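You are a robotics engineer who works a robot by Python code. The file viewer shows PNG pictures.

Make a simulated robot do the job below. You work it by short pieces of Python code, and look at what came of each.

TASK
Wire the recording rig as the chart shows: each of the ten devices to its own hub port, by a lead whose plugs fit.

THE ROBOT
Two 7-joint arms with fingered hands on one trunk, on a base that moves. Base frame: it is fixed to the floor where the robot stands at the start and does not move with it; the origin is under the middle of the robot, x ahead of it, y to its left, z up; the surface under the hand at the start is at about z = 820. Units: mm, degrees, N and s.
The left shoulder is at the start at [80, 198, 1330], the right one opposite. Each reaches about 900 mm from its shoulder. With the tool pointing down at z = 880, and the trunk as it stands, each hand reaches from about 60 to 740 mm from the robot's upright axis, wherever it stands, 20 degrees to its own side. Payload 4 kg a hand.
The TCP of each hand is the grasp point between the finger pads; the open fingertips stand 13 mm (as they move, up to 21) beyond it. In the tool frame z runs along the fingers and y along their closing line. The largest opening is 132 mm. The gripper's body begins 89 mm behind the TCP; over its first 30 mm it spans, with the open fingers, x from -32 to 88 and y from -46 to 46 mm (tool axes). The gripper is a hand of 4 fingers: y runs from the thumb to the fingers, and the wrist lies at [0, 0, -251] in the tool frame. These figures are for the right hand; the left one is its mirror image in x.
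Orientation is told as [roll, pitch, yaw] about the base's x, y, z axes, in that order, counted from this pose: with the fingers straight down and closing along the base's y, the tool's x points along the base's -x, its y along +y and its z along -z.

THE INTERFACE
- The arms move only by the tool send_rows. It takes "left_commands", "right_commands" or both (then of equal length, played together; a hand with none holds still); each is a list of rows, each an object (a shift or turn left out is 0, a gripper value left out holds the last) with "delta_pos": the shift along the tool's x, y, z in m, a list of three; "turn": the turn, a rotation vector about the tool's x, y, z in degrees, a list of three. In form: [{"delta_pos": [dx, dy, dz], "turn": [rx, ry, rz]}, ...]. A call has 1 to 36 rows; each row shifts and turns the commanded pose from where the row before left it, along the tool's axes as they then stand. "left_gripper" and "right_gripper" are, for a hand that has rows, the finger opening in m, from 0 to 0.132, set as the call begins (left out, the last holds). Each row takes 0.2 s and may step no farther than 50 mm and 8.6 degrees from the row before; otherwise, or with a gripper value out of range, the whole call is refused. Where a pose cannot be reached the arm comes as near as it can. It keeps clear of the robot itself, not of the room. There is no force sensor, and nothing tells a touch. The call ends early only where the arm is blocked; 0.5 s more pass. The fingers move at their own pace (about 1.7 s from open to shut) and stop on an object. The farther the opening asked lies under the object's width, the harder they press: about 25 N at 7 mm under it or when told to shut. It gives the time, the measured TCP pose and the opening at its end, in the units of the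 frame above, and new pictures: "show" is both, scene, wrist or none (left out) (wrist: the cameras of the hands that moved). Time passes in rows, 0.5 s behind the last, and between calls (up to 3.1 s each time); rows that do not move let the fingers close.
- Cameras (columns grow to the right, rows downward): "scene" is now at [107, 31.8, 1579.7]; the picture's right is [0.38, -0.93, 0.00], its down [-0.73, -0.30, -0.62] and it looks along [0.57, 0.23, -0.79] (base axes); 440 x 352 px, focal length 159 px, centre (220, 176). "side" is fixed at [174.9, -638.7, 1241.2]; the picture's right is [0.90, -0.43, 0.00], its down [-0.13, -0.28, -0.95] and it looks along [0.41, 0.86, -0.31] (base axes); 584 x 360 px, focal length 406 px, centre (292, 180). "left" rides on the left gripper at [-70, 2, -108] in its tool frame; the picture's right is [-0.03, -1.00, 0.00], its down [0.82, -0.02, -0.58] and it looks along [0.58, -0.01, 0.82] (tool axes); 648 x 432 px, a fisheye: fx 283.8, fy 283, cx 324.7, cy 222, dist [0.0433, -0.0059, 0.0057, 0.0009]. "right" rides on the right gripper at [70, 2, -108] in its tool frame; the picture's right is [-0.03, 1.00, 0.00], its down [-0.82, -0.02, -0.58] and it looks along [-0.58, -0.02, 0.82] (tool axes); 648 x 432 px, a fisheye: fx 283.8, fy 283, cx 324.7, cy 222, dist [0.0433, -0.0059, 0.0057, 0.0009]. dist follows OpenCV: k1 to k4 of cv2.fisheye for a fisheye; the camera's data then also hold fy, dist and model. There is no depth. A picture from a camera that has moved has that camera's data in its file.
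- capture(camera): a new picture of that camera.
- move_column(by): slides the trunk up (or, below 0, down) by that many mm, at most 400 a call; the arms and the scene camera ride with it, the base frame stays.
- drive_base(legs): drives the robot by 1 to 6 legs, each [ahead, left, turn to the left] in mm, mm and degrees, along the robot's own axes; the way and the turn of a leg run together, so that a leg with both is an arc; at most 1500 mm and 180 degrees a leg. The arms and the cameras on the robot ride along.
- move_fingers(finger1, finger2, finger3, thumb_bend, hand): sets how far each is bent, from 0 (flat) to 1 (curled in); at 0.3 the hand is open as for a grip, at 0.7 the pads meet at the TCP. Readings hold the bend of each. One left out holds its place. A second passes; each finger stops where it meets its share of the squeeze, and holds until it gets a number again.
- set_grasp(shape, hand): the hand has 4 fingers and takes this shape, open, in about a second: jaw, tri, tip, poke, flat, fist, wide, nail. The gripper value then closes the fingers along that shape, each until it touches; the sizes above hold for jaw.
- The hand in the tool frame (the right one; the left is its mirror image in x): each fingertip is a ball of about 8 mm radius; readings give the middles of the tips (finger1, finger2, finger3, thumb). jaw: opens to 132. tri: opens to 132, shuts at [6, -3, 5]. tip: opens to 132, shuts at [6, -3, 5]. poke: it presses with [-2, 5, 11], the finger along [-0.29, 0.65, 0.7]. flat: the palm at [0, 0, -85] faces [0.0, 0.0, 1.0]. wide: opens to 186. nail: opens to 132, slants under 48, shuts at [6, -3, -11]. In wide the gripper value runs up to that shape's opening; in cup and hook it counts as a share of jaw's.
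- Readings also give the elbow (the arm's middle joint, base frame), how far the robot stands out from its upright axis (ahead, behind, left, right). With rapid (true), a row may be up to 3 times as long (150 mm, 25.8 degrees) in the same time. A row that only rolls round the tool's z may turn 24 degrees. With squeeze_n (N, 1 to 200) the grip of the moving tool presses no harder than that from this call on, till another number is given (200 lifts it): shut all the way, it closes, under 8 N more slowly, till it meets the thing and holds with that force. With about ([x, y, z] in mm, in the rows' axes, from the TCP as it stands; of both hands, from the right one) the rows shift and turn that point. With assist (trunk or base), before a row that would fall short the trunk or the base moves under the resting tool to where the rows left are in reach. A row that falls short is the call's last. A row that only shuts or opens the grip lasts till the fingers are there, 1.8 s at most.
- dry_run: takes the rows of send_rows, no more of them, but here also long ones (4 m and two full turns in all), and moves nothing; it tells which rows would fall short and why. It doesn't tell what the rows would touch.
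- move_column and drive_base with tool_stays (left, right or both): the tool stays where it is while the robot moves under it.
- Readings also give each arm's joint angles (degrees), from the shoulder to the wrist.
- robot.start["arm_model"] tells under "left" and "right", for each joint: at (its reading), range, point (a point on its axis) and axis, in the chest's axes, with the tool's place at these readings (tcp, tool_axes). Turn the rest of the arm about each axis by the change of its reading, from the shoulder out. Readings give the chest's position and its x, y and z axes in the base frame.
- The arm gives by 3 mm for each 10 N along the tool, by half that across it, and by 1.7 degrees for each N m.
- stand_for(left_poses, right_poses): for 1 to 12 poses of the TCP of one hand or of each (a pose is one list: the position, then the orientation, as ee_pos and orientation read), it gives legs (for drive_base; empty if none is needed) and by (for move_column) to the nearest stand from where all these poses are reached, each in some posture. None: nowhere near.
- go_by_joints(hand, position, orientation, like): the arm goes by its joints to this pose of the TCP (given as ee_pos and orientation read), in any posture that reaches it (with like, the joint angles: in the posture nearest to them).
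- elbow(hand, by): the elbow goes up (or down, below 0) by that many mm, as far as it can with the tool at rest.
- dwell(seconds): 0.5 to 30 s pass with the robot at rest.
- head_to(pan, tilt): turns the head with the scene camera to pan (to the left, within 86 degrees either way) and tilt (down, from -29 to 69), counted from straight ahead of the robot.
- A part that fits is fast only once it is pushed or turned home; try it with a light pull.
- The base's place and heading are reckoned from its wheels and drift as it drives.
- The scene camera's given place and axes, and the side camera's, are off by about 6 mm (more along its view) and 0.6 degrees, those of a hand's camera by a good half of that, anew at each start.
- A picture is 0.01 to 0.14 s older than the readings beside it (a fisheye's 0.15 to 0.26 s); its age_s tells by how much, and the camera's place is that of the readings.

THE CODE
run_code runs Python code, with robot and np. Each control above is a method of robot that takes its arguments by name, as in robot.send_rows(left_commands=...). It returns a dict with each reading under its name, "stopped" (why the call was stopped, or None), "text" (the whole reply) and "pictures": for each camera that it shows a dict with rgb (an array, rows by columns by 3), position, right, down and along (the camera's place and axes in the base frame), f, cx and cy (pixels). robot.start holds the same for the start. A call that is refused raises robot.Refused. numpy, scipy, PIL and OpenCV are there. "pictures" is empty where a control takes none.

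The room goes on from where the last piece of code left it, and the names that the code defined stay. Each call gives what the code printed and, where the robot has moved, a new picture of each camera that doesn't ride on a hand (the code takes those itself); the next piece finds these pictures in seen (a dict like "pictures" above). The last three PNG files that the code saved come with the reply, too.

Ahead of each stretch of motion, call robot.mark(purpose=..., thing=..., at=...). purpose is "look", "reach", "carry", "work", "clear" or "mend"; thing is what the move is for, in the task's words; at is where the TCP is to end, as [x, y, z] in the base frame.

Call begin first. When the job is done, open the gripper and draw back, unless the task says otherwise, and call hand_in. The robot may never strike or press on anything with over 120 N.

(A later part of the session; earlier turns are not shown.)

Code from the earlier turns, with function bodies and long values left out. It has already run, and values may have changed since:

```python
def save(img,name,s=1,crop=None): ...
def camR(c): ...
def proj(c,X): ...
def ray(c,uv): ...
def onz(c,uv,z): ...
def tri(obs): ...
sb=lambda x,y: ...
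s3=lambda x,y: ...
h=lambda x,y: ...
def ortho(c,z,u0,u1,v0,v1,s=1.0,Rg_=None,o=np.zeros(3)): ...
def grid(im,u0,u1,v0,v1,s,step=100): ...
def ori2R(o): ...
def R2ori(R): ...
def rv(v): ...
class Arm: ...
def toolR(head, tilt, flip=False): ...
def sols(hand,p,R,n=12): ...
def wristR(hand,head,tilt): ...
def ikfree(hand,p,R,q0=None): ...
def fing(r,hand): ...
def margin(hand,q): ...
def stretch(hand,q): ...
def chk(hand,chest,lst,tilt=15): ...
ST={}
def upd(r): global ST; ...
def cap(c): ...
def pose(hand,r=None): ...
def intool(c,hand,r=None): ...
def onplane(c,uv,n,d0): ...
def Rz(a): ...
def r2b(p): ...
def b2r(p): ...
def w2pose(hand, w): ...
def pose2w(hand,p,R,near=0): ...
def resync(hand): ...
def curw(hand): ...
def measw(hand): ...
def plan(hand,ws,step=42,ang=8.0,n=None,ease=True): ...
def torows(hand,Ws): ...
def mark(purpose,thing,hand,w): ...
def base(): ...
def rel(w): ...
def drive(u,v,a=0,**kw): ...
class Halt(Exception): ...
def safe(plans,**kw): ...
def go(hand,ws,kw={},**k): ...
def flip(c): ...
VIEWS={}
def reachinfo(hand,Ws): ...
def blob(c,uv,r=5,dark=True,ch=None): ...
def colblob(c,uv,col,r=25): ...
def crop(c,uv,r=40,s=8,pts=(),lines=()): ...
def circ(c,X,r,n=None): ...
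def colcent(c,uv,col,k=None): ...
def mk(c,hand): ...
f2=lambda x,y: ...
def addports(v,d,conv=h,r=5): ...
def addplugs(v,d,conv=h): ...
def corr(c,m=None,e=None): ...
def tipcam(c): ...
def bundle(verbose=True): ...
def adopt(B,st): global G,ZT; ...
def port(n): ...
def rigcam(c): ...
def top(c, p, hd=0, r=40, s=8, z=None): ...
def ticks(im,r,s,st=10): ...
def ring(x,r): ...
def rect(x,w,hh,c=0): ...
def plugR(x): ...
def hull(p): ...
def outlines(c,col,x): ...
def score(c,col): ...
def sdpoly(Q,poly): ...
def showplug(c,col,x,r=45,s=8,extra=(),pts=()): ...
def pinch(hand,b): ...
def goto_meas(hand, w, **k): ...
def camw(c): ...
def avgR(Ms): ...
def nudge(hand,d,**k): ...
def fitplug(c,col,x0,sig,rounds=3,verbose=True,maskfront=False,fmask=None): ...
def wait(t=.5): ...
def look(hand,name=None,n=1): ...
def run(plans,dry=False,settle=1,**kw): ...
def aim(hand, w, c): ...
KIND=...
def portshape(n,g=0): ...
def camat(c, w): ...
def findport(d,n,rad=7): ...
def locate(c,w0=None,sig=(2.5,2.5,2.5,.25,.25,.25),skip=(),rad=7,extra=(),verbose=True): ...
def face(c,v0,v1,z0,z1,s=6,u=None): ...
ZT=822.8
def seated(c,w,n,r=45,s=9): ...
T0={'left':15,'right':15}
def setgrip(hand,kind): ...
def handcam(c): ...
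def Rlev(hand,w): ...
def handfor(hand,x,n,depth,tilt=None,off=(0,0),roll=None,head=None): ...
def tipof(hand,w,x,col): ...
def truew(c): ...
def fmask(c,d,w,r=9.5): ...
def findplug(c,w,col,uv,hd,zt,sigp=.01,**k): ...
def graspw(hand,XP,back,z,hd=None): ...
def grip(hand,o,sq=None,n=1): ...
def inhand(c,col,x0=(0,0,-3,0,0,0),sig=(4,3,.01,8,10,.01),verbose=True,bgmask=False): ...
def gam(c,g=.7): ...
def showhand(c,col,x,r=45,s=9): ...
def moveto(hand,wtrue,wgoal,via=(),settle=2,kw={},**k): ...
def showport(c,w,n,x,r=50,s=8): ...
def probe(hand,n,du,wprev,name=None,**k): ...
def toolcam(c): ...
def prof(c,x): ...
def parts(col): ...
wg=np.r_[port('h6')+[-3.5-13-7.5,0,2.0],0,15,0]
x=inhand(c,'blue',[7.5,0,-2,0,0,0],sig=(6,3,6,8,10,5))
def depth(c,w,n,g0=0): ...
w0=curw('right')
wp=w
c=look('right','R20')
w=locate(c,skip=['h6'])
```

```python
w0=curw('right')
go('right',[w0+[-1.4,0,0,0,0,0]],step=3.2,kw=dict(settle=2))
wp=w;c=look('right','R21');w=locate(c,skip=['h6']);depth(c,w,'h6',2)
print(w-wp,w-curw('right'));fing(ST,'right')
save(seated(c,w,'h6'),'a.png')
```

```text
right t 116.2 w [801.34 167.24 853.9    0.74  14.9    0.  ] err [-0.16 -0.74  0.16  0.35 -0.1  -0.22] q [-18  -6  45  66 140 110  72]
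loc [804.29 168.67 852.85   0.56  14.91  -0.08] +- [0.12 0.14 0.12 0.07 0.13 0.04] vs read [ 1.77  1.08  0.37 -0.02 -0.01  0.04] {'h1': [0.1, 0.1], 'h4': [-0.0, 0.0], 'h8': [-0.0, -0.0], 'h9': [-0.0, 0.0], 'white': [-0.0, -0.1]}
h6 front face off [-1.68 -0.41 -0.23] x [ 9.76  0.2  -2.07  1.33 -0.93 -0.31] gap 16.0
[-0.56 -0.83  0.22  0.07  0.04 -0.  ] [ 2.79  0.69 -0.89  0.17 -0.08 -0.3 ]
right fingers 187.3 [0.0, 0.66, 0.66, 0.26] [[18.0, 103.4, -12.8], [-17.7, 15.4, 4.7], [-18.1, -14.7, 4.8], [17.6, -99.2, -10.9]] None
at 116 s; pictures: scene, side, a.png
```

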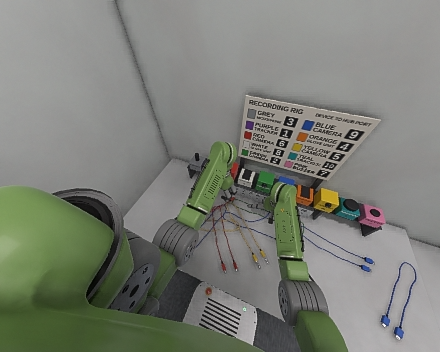

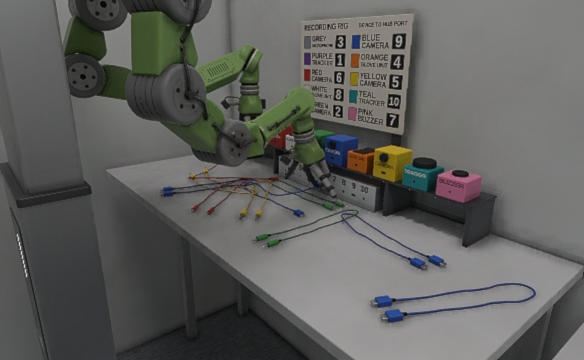

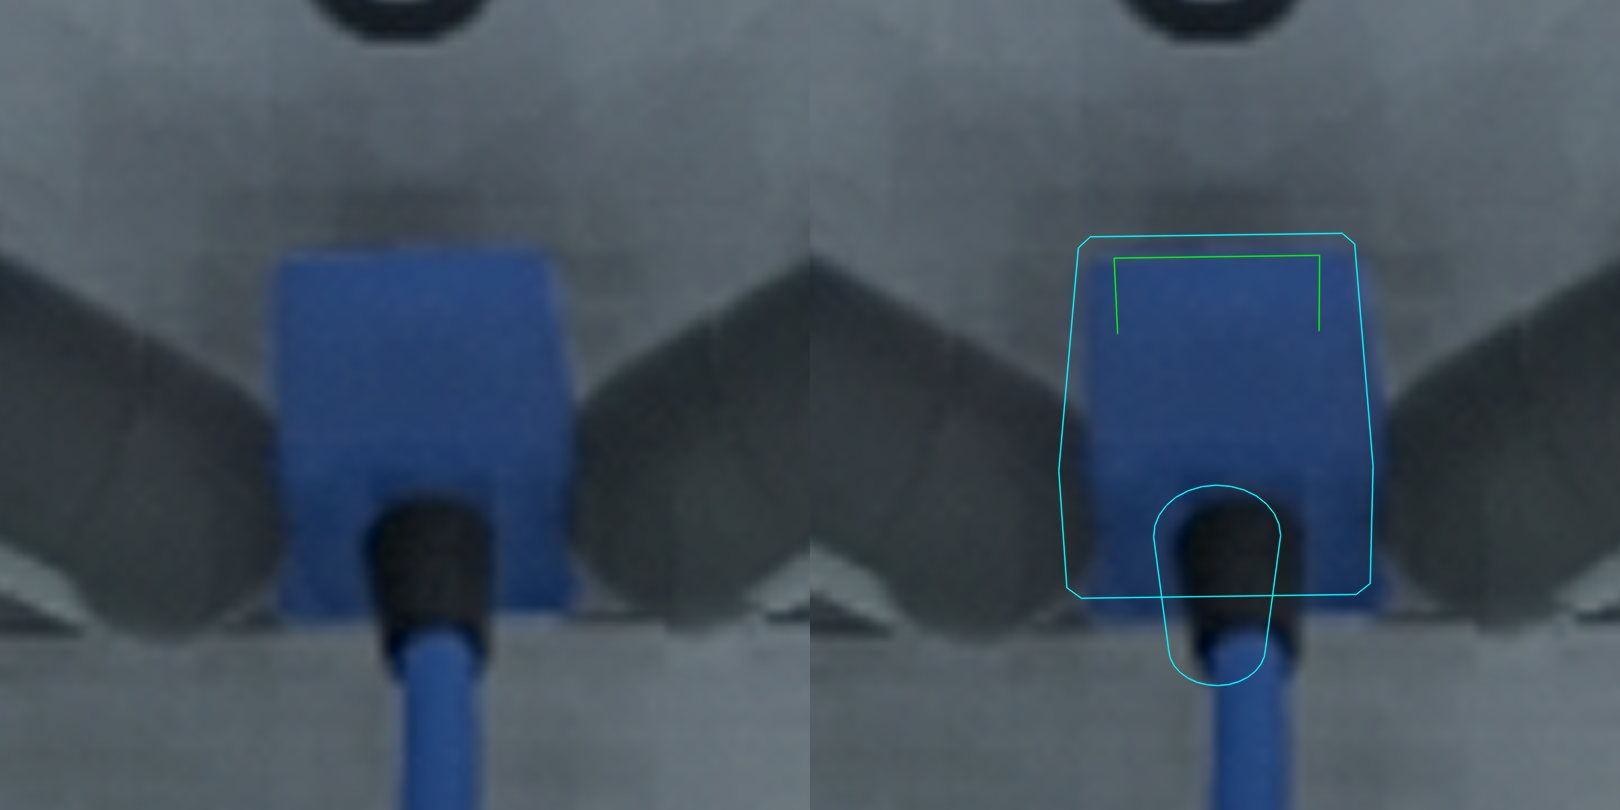

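```python
c=VIEWS['L38'];d=toolcam(c)
def onx(d,uv,x):
    r=ray(d,uv);return d['position']+r*((x-d['position'][0])/r[:,0])[:,None]
pts={'rearPIP disc':((1062,443),-28),'rearDIP disc':((888,530),-27),'rearPIP outer':((1110,420),-20),'prox outer':((1128,200),-18),'frontDIP disc':((848,372),9),'palm':((1195,40),-20),'rear DIP L':((430,527),-27),'front DIP L':((468,366),9)}
for k,(uv,x) in pts.items(): print(k,onx(d,np.array([uv])/2,x).round(1))
print(c['tips'])
save(crop(gam(c),(450,190),130,4),'a.png')
```

```text
rearPIP disc [[-28.   57.3 -49.2]]
rearDIP disc [[-27.   40.4 -19.5]]
rearPIP outer [[-20.   75.7 -44.3]]
prox outer [[-18.   51.2 -82.7]]
frontDIP disc [[  9.   39.2 -19.5]]
palm [[ -20.    47.  -102.1]]
rear DIP L [[-27.  -40.8 -16.3]]
front DIP L [[  9.  -40.4 -18.7]]
[[-17.2  19.5 -11.3]
 [ 17.6  18.7  -9.5]
 [ 17.9 -18.9 -10. ]
 [-18.7 -20.5 -11.4]]
at 116 s; pictures: a.png
```

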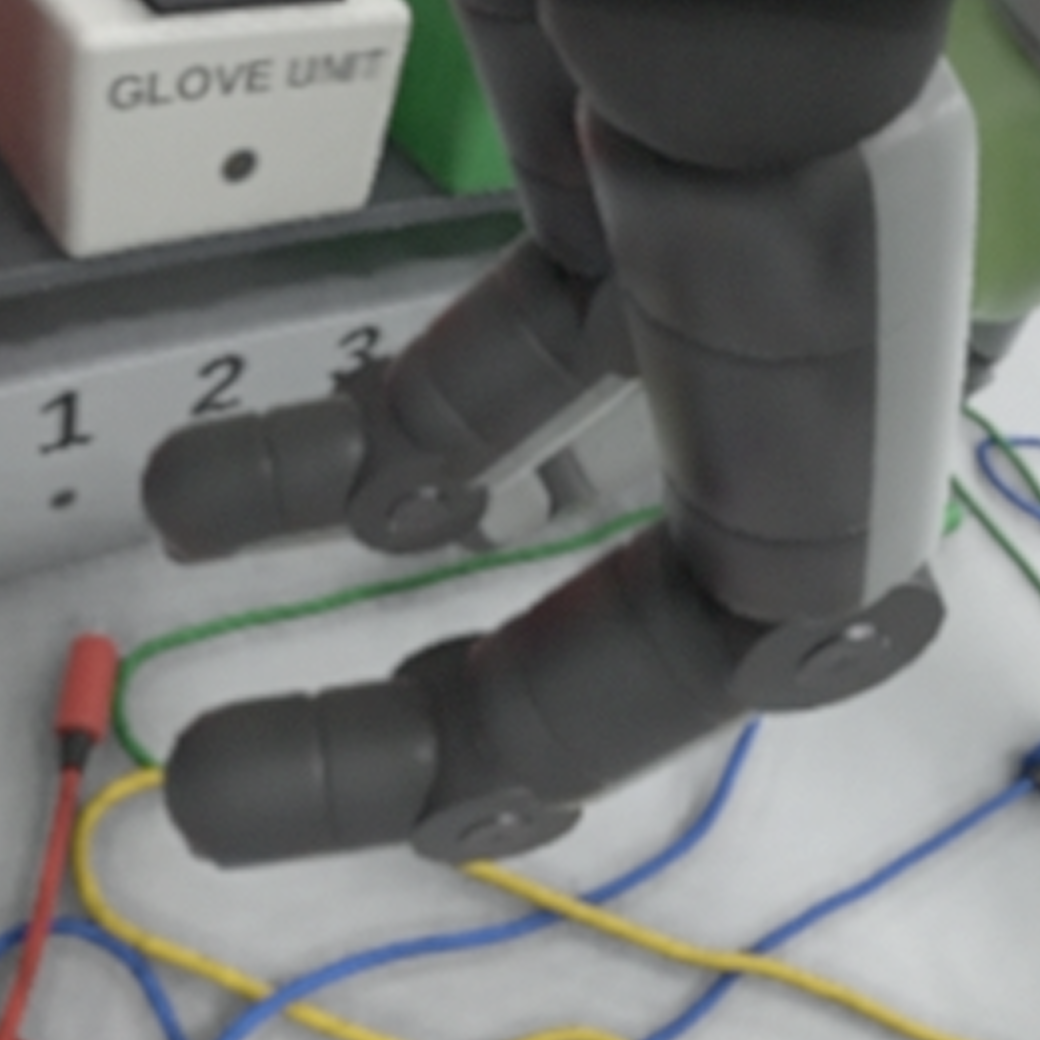

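```python
def nailmode(hand): setgrip(hand,'nail');T0[hand]=0
E={'right':w-curw('right')};E['right'][:3]=[1.7,1.7,-1.3];E['right'][3:]=0
nailmode('right');w0=curw('right');print(w0)
wv=[745,110,890,-40,0,0]
mark('clear','blue lead plug in hub port 6','right',wv)
P=np.vstack([[w0]*3,plan('right',[w0+[-6,0,22,0,0,0],[765,150,895,-12,6,0],wv])])
r=safe({'right':P},settle=0,right_gripper=.03);fing(r,'right')
c=look('right','R22');w=locate(c);save(gam(c)['rgb'],'b.png',2)
save(seated(c,w,'h6',30,12),'a.png')
```

```text
[797.35 167.9  869.19   0.39  15.     0.22]
right t 122.0 w [744.03 110.56 892.06 -40.06   0.2   -0.1 ] err [-0.97  0.56  2.06 -0.06  0.2  -0.1 ] q [-12  -8  52  65 126 140  89]
right nail 30.2 [0.66, 0.66, 0.66, 0.51] [[17.7, 23.1, -10.7], [-17.8, 23.3, -11.1], [-17.7, -22.9, -10.6], [18.0, -23.0, -8.5]] None
loc [746.1  110.64 890.78 -40.17   0.24  -0.09] +- [0.22 0.35 0.38 0.11 0.2  0.18] vs read [ 0.45 -1.   -1.27 -0.02 -0.05  0.03] {'h3': [-0.0, 0.0], 'h4': [0.0, -0.0], 'h8': [0.0, 0.0], 'h9': [-0.0, 0.0], 'h10': [0.0, -0.0]}
at 122 s; pictures: scene, side, b.png, a.png
```

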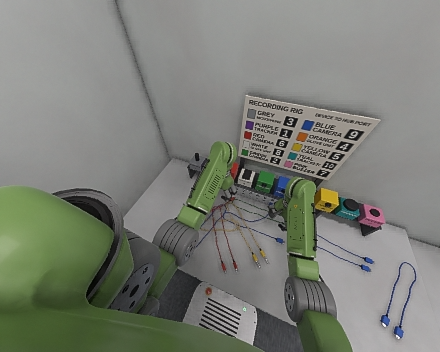

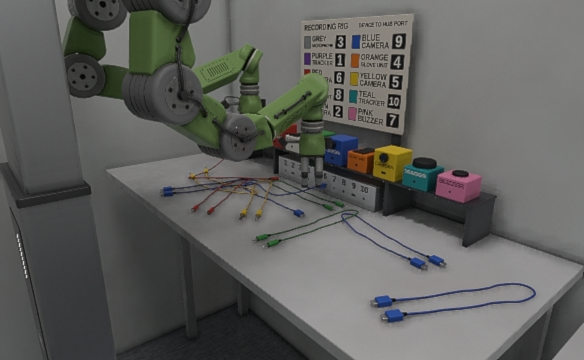

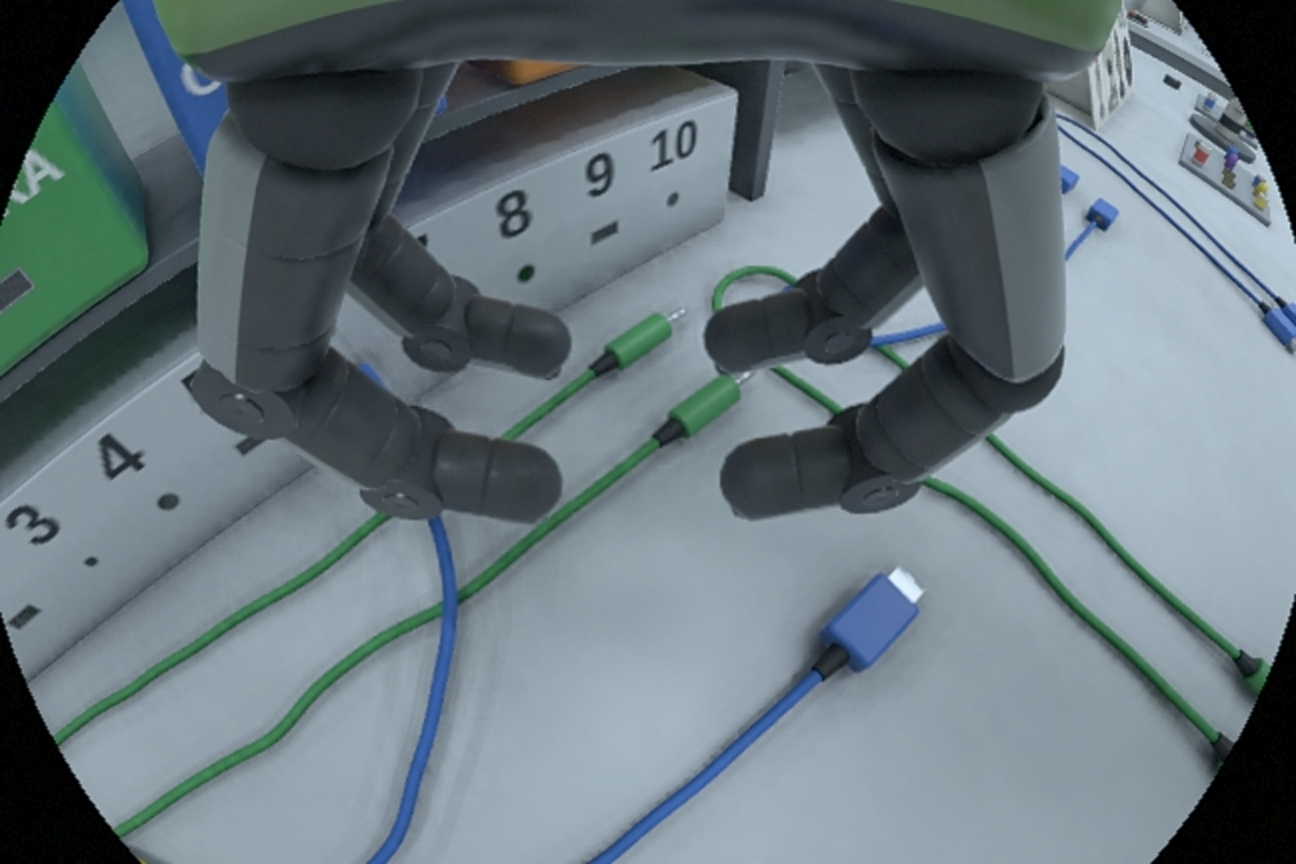

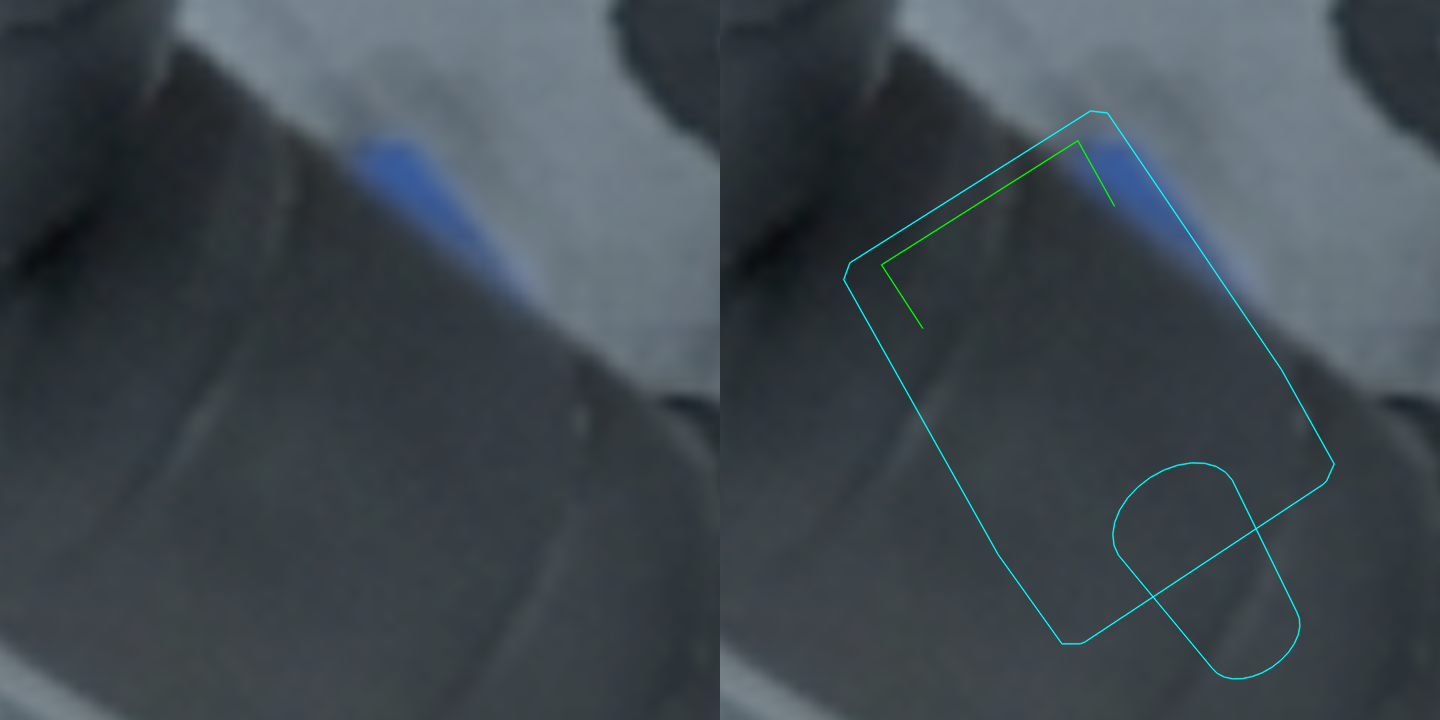

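```python
XG2=findplug(c,w,'green',[352,203],-91,ZT);XG1=findplug(c,w,'green',[320,170],-90,ZT);XB2=findplug(c,w,'blue',[435,310],-94,ZT)
d=camat(c,w)
save(np.vstack([np.hstack([showplug(d,'green',XG2,28,8),showplug(d,'green',XG1,28,8)]),showplug(d,'blue',XB2,56,8)[200:700]]),'a.png')
print(w-curw('right'))
```

```text
plug [751.13  74.94 828.6  -90.09   0.     0.  ] +- [0.04 0.07 0.01 0.19 0.01 0.01] rms 0.059
plug [789.94  72.   828.6  -87.88   0.     0.  ] +- [0.05 0.07 0.01 0.23 0.01 0.01] rms 0.062
plug [661.94  93.9  827.8  -93.62  -0.     0.  ] +- [0.03 0.04 0.01 0.13 0.01 0.01] rms 0.053
[ 1.1   0.64  0.78 -0.17  0.24 -0.09]
at 122 s; pictures: a.png
```

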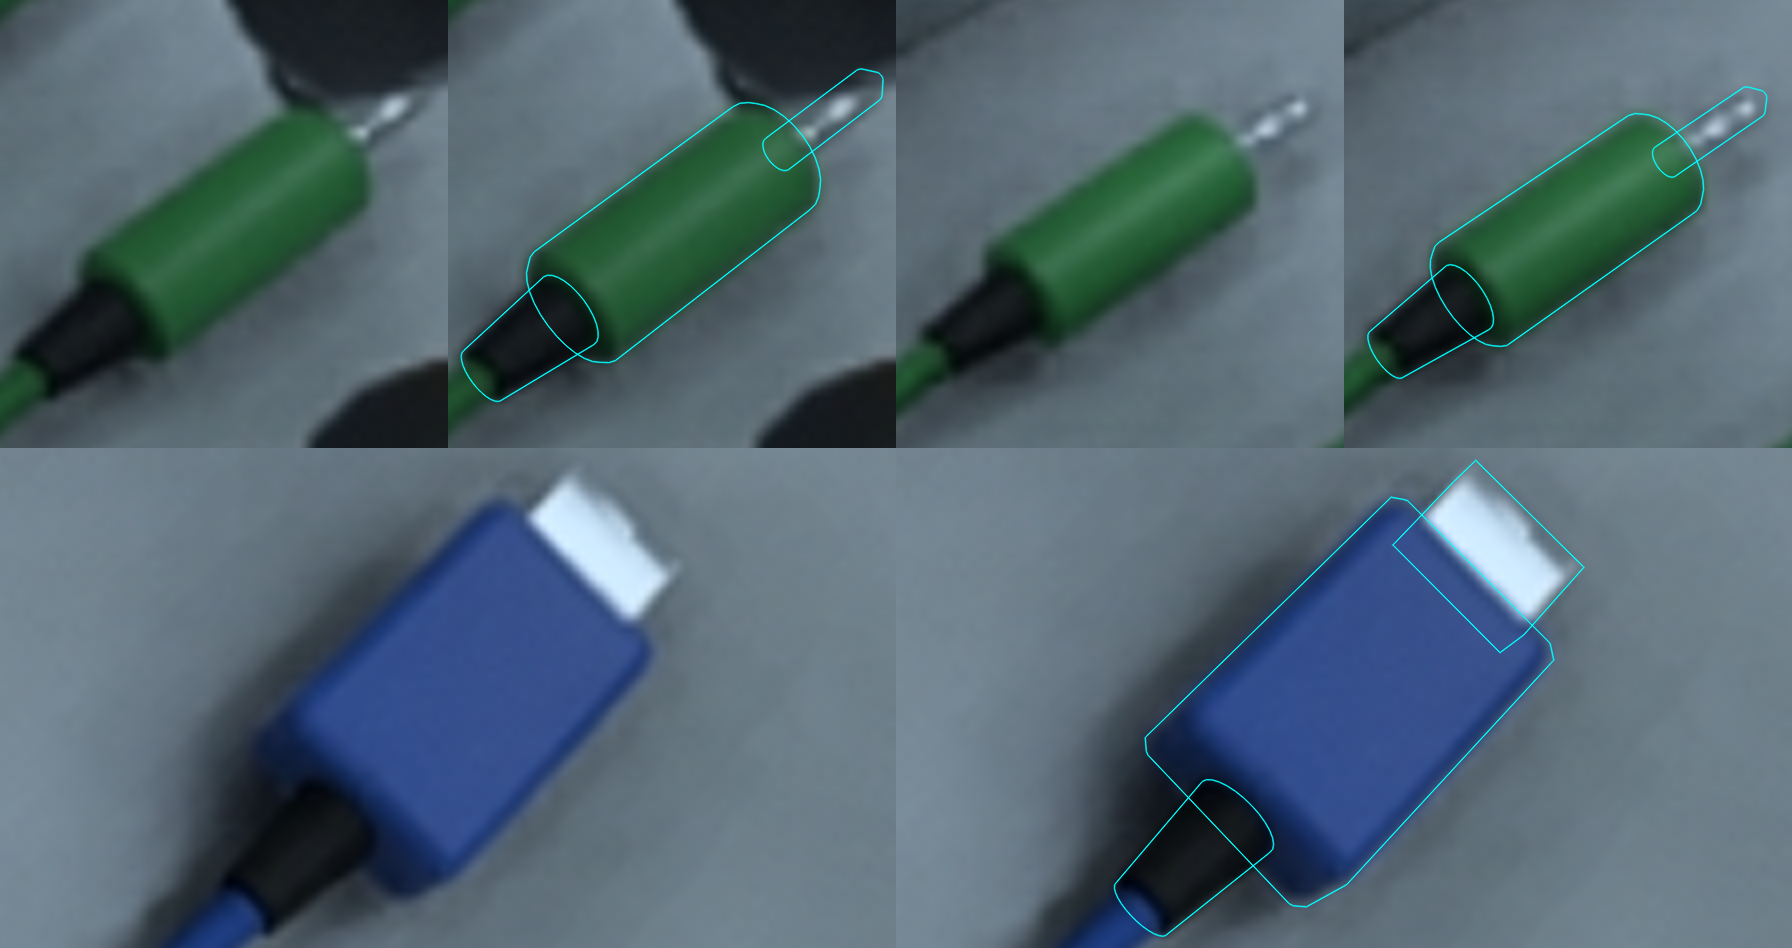

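```python
wg=graspw('right',XG2,5,831.8);wg[5]=3.5
wh=wg+[0,0,17,0,0,0]
mark('reach','green lead plug','right',wg)
moveto('right',w,wh,via=[wg+[-3,3,36,8,0,0]],kw=dict(right_gripper=.019),settle=1)
c=look('right','R23');w=locate(c);X=findplug(c,w,'green',XG2[:3],XG2[3],ZT);fing(ST,'right')
print(w-curw('right'),graspw('right',X,5,831.8)-w)
save(gam(c)['rgb'],'b.png',2);save(showplug(camat(c,w),'green',X),'a.png')
```

```text
right t 123.9 w [750.12  79.64 849.49 -89.68  -0.3    3.5 ] err [ 0.08  0.33  1.46  0.24 -0.06 -0.09] q [ -8  -2  34  74 134 129 142]
loc [749.38  79.29 848.53 -89.74  -0.27   3.46] +- [1.63 0.78 1.82 0.25 0.25 0.25] vs read [-0.69 -0.51 -0.41 -0.    0.   -0.01] {'h7': [0.0, -0.0]}
plug [751.81  76.3  828.6  -90.95  -0.    -0.  ] +- [0.03 0.05 0.01 0.11 0.01 0.01] rms 0.058
right nail 18.0 [0.7, 0.7, 0.7, 0.54] [[17.3, 17.0, -10.5], [-17.8, 17.0, -10.9], [-18.4, -18.1, -9.6], [17.4, -16.7, -11.0]] None
[-0.66 -0.01  0.51  0.18 -0.03 -0.14] [  2.51   2.   -16.73  -1.2    0.27  -3.46]
at 124 s; pictures: scene, side, b.png, a.png
```

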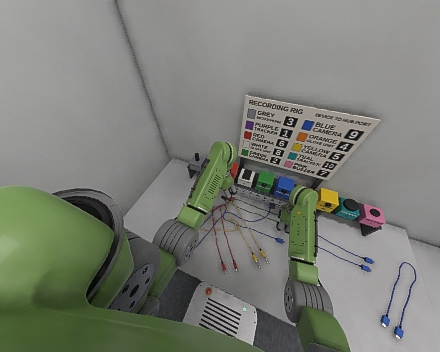

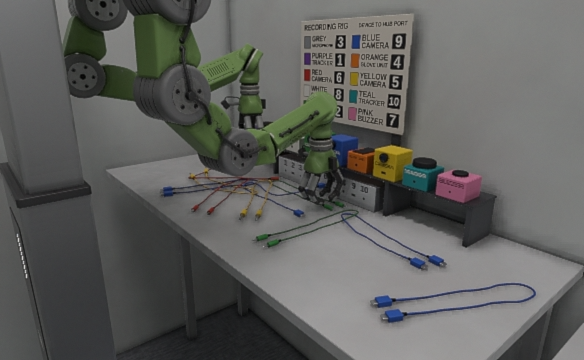

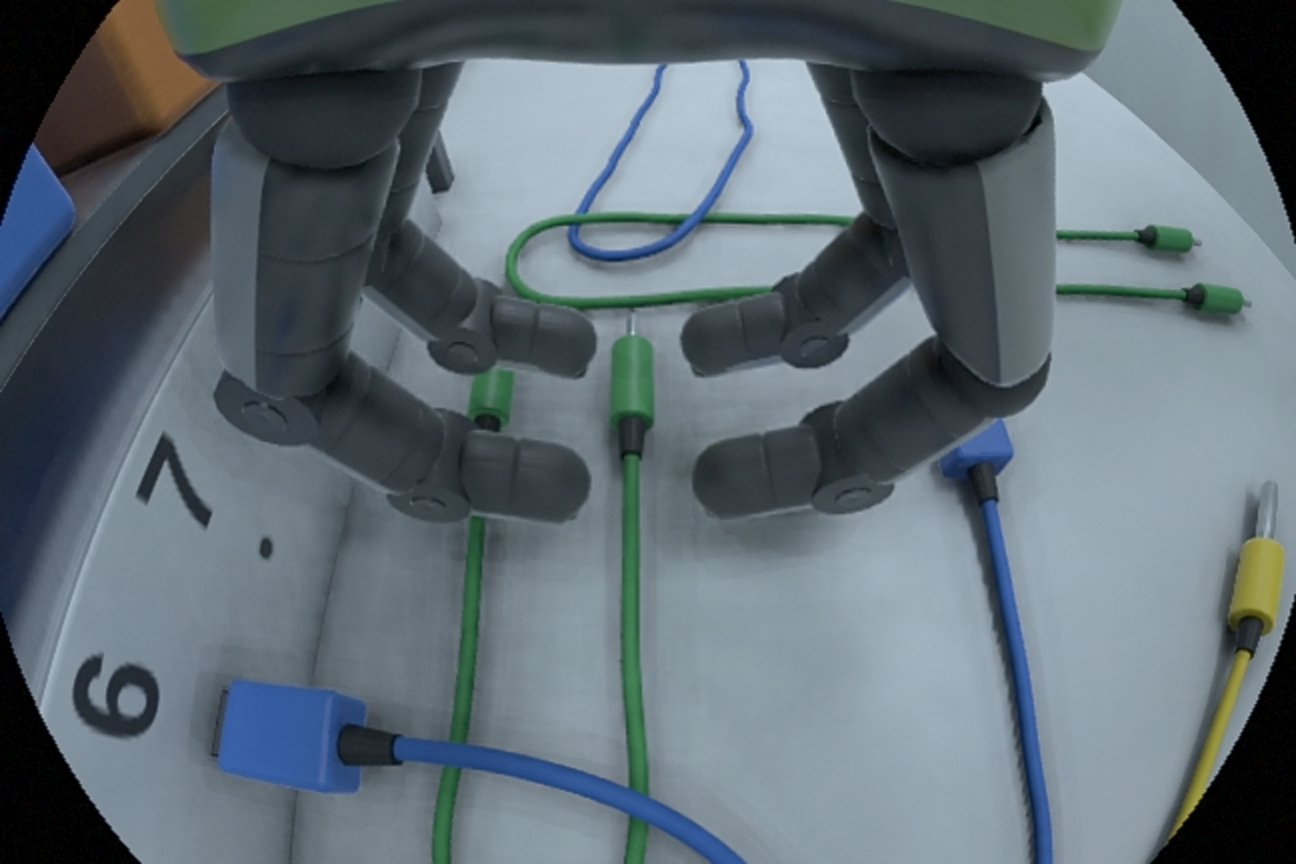

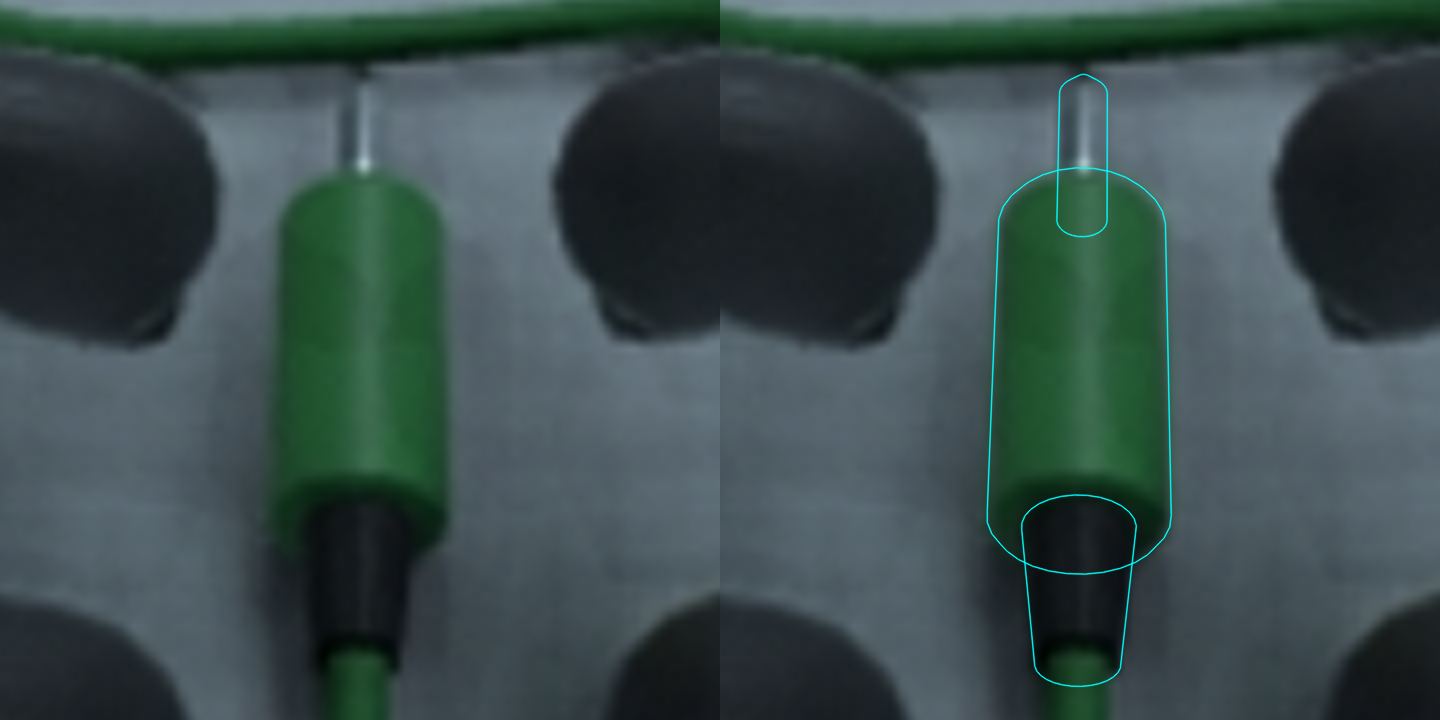

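```python
w=locate(c,extra=[],verbose=False);d=camat(c,w)
Xp=fitplug(d,'blue',np.r_[port('h6')-[15,0,0],0,0,0],[5,5,5,5,5,5]);print(Xp[:3]+plugR(Xp)[:,0]*13-port('h6'))
ps=portshape('h6')
save(showplug(gam(d),'blue',Xp,50,9,extra=[(proj(d,np.r_[ps,ps[:1]]),(0,255,0))]),'a.png')
# the purple plug as last seen
for nm in ['L35','L36','L37']: print(nm,camw(VIEWS[nm]))
```

```text
plug [812.01 169.18 852.38   1.84  -2.48   0.29] +- [0.09 0.02 0.12 0.08 0.17 0.32] rms 0.047
[-3.73 -0.2   1.05]
L35 [812.57 509.45 940.44   0.64  -2.79   0.08]
L36 [812.87 508.1  940.4    0.46  -2.82   0.09]
L37 [740.43 398.06 963.62 -19.99  -0.05  -0.09]
at 124 s; pictures: a.png
```

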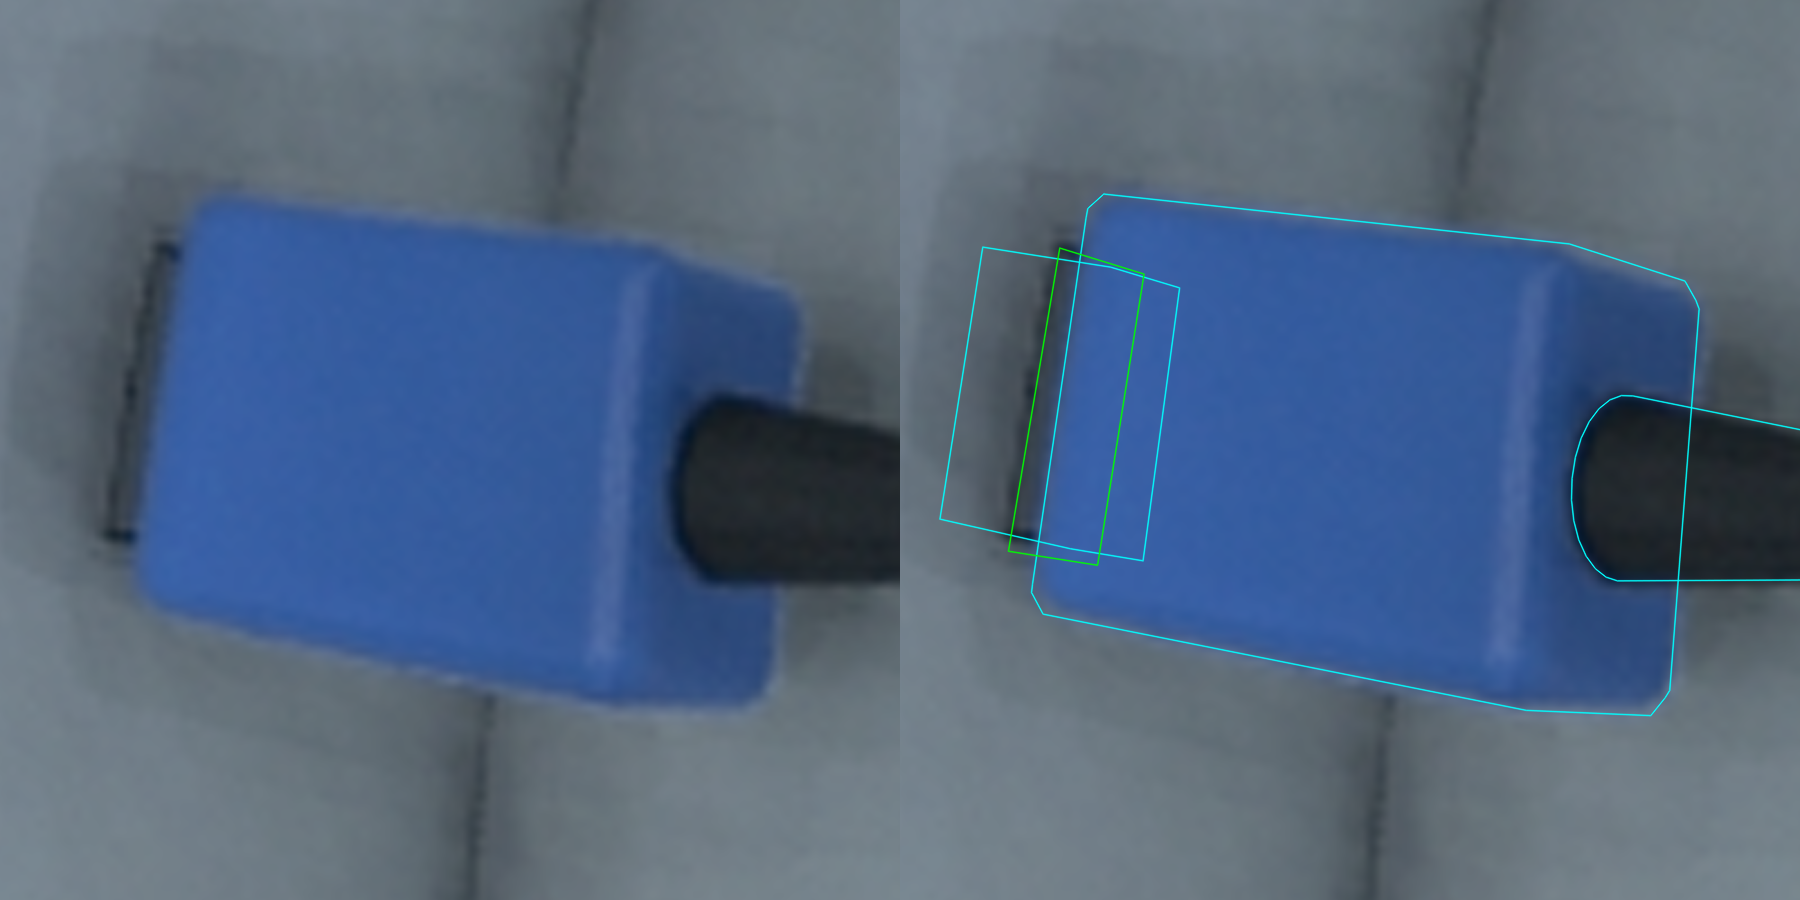

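```python
w[2]=849.0;X=findplug(c,w,'green',XG2[:3],XG2[3],ZT)
wg=graspw('right',X,5,831.6);wg[5]=3.5
moveto('right',w,wg,via=[wg+[0,0,8,0,0,0]],step=9,settle=1)
c=look('right','R24');w=locate(c,curw('right')+(w-VIEWS['R23'].get('cmd',curw('right')))*0);x=inhand(c,'green',[5,0,-3,0,0,0],sig=(4,3,3,8,3,.01),bgmask=True)
save(showhand(c,'green',x),'a.png');save(gam(c)['rgb'],'b.png',2)
```

```text
plug [751.85  75.94 828.6  -90.93  -0.    -0.  ] +- [0.03 0.05 0.01 0.11 0.01 0.01] rms 0.057
right t 125.1 w [750.35  80.   832.64 -90.95   0.2    3.7 ] err [-2.24 -0.95  2.02  0.16  0.17  0.06] q [ -9   0  30  73 136 124 147]
loc [751.85  78.99 830.77 -91.13   0.02   3.64] +- [1.75 0.88 1.68 0.25 0.25 0.25] vs read [-0.73 -1.96  0.15 -0.02 -0.01  0.  ] {'h7': [0.0, -0.0]}
inhand [ 4.49  0.32 -4.05  0.19  1.36 -0.  ] gap 19.4 tips y 171.1 ctr y 169.0 cord 2 rms 0.056
at 125 s; pictures: scene, side, a.png, b.png
```

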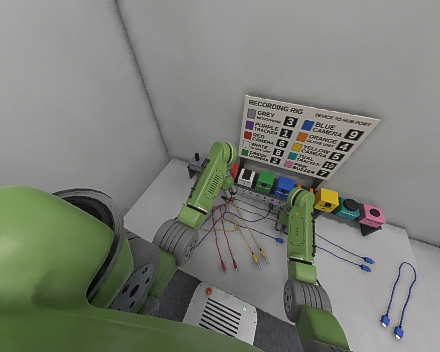

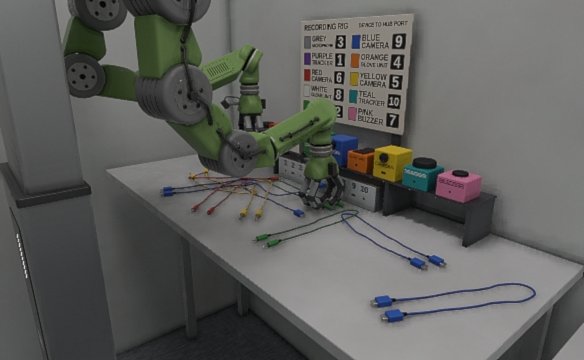

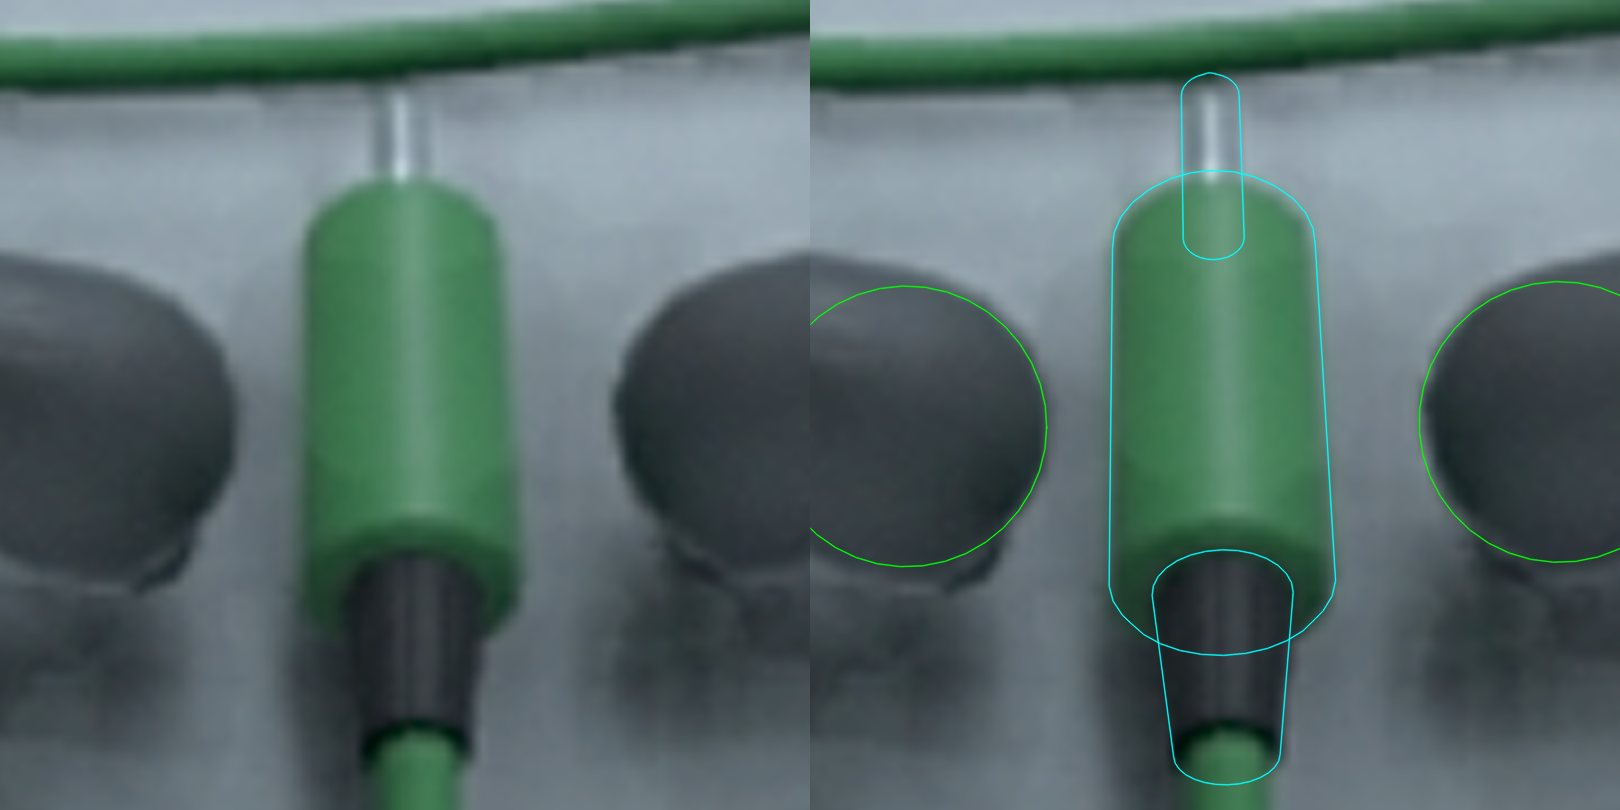

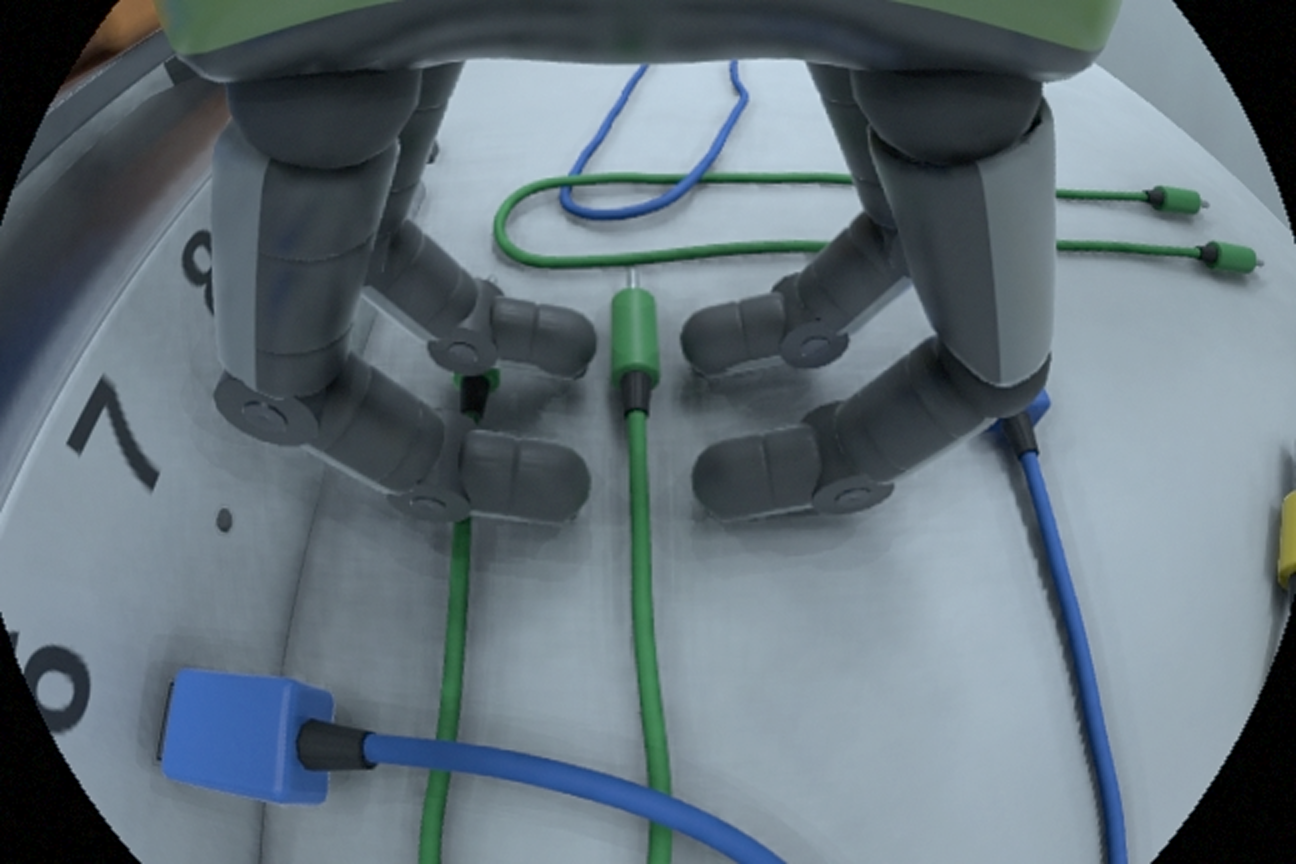

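```python
grip('right',0,5)
c=look('right','R25');x=inhand(c,'green',x,sig=(4,3,3,8,5,.01));a1=showhand(c,'green',x,40,6)
mark('carry','green lead plug to pink buzzer','right',handfor('right',x,'pink',-8))
w0=curw('right')
go('right',[w0+[-2,0,24,0,0,-1]],step=8,kw=dict(settle=0));fing(ST,'right')
c=look('right','R26');x=inhand(c,'green',x,sig=(4,3,3,8,5,.01))
save(np.vstack([a1,showhand(c,'green',x,40,6)]),'a.png');save(gam(c)['rgb'],'b.png',2)
```

```text
right t 126.4 w [752.06  80.71 832.64 -90.95   0.2    3.7 ] err [-0.52 -0.24  2.02  0.16  0.17  0.06] q [ -9   0  31  73 136 125 146]
right nail 0.0 [0.75, 0.73, 0.73, 0.63] [[18.4, 4.9, -9.4], [-17.7, 12.5, -10.3], [-17.5, -12.1, -11.4], [17.4, -6.1, -8.2]] None
inhand [ 3.66 -0.11 -2.52  0.13  1.92  0.  ] gap 8.1 tips y 170.2 ctr y 168.1 cord 12 rms 0.058
right t 127.9 w [748.54  79.09 853.99 -90.96  -0.     2.9 ] err [-2.04 -1.86 -0.64  0.15 -0.03  0.26] q [ -9  -1  34  74 132 131 142]
right nail 0.0 [0.76, 0.73, 0.73, 0.83] [[18.3, 4.1, -9.5], [-18.3, 11.3, -10.1], [-18.1, -10.6, -9.9], [18.0, -5.3, -9.9]] None
inhand [ 4.14 -0.21 -3.52  0.24  1.45  0.  ] gap 7.2 tips y 170.5 ctr y 168.8 cord 2 rms 0.132
at 128 s; pictures: scene, side, a.png, b.png
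```

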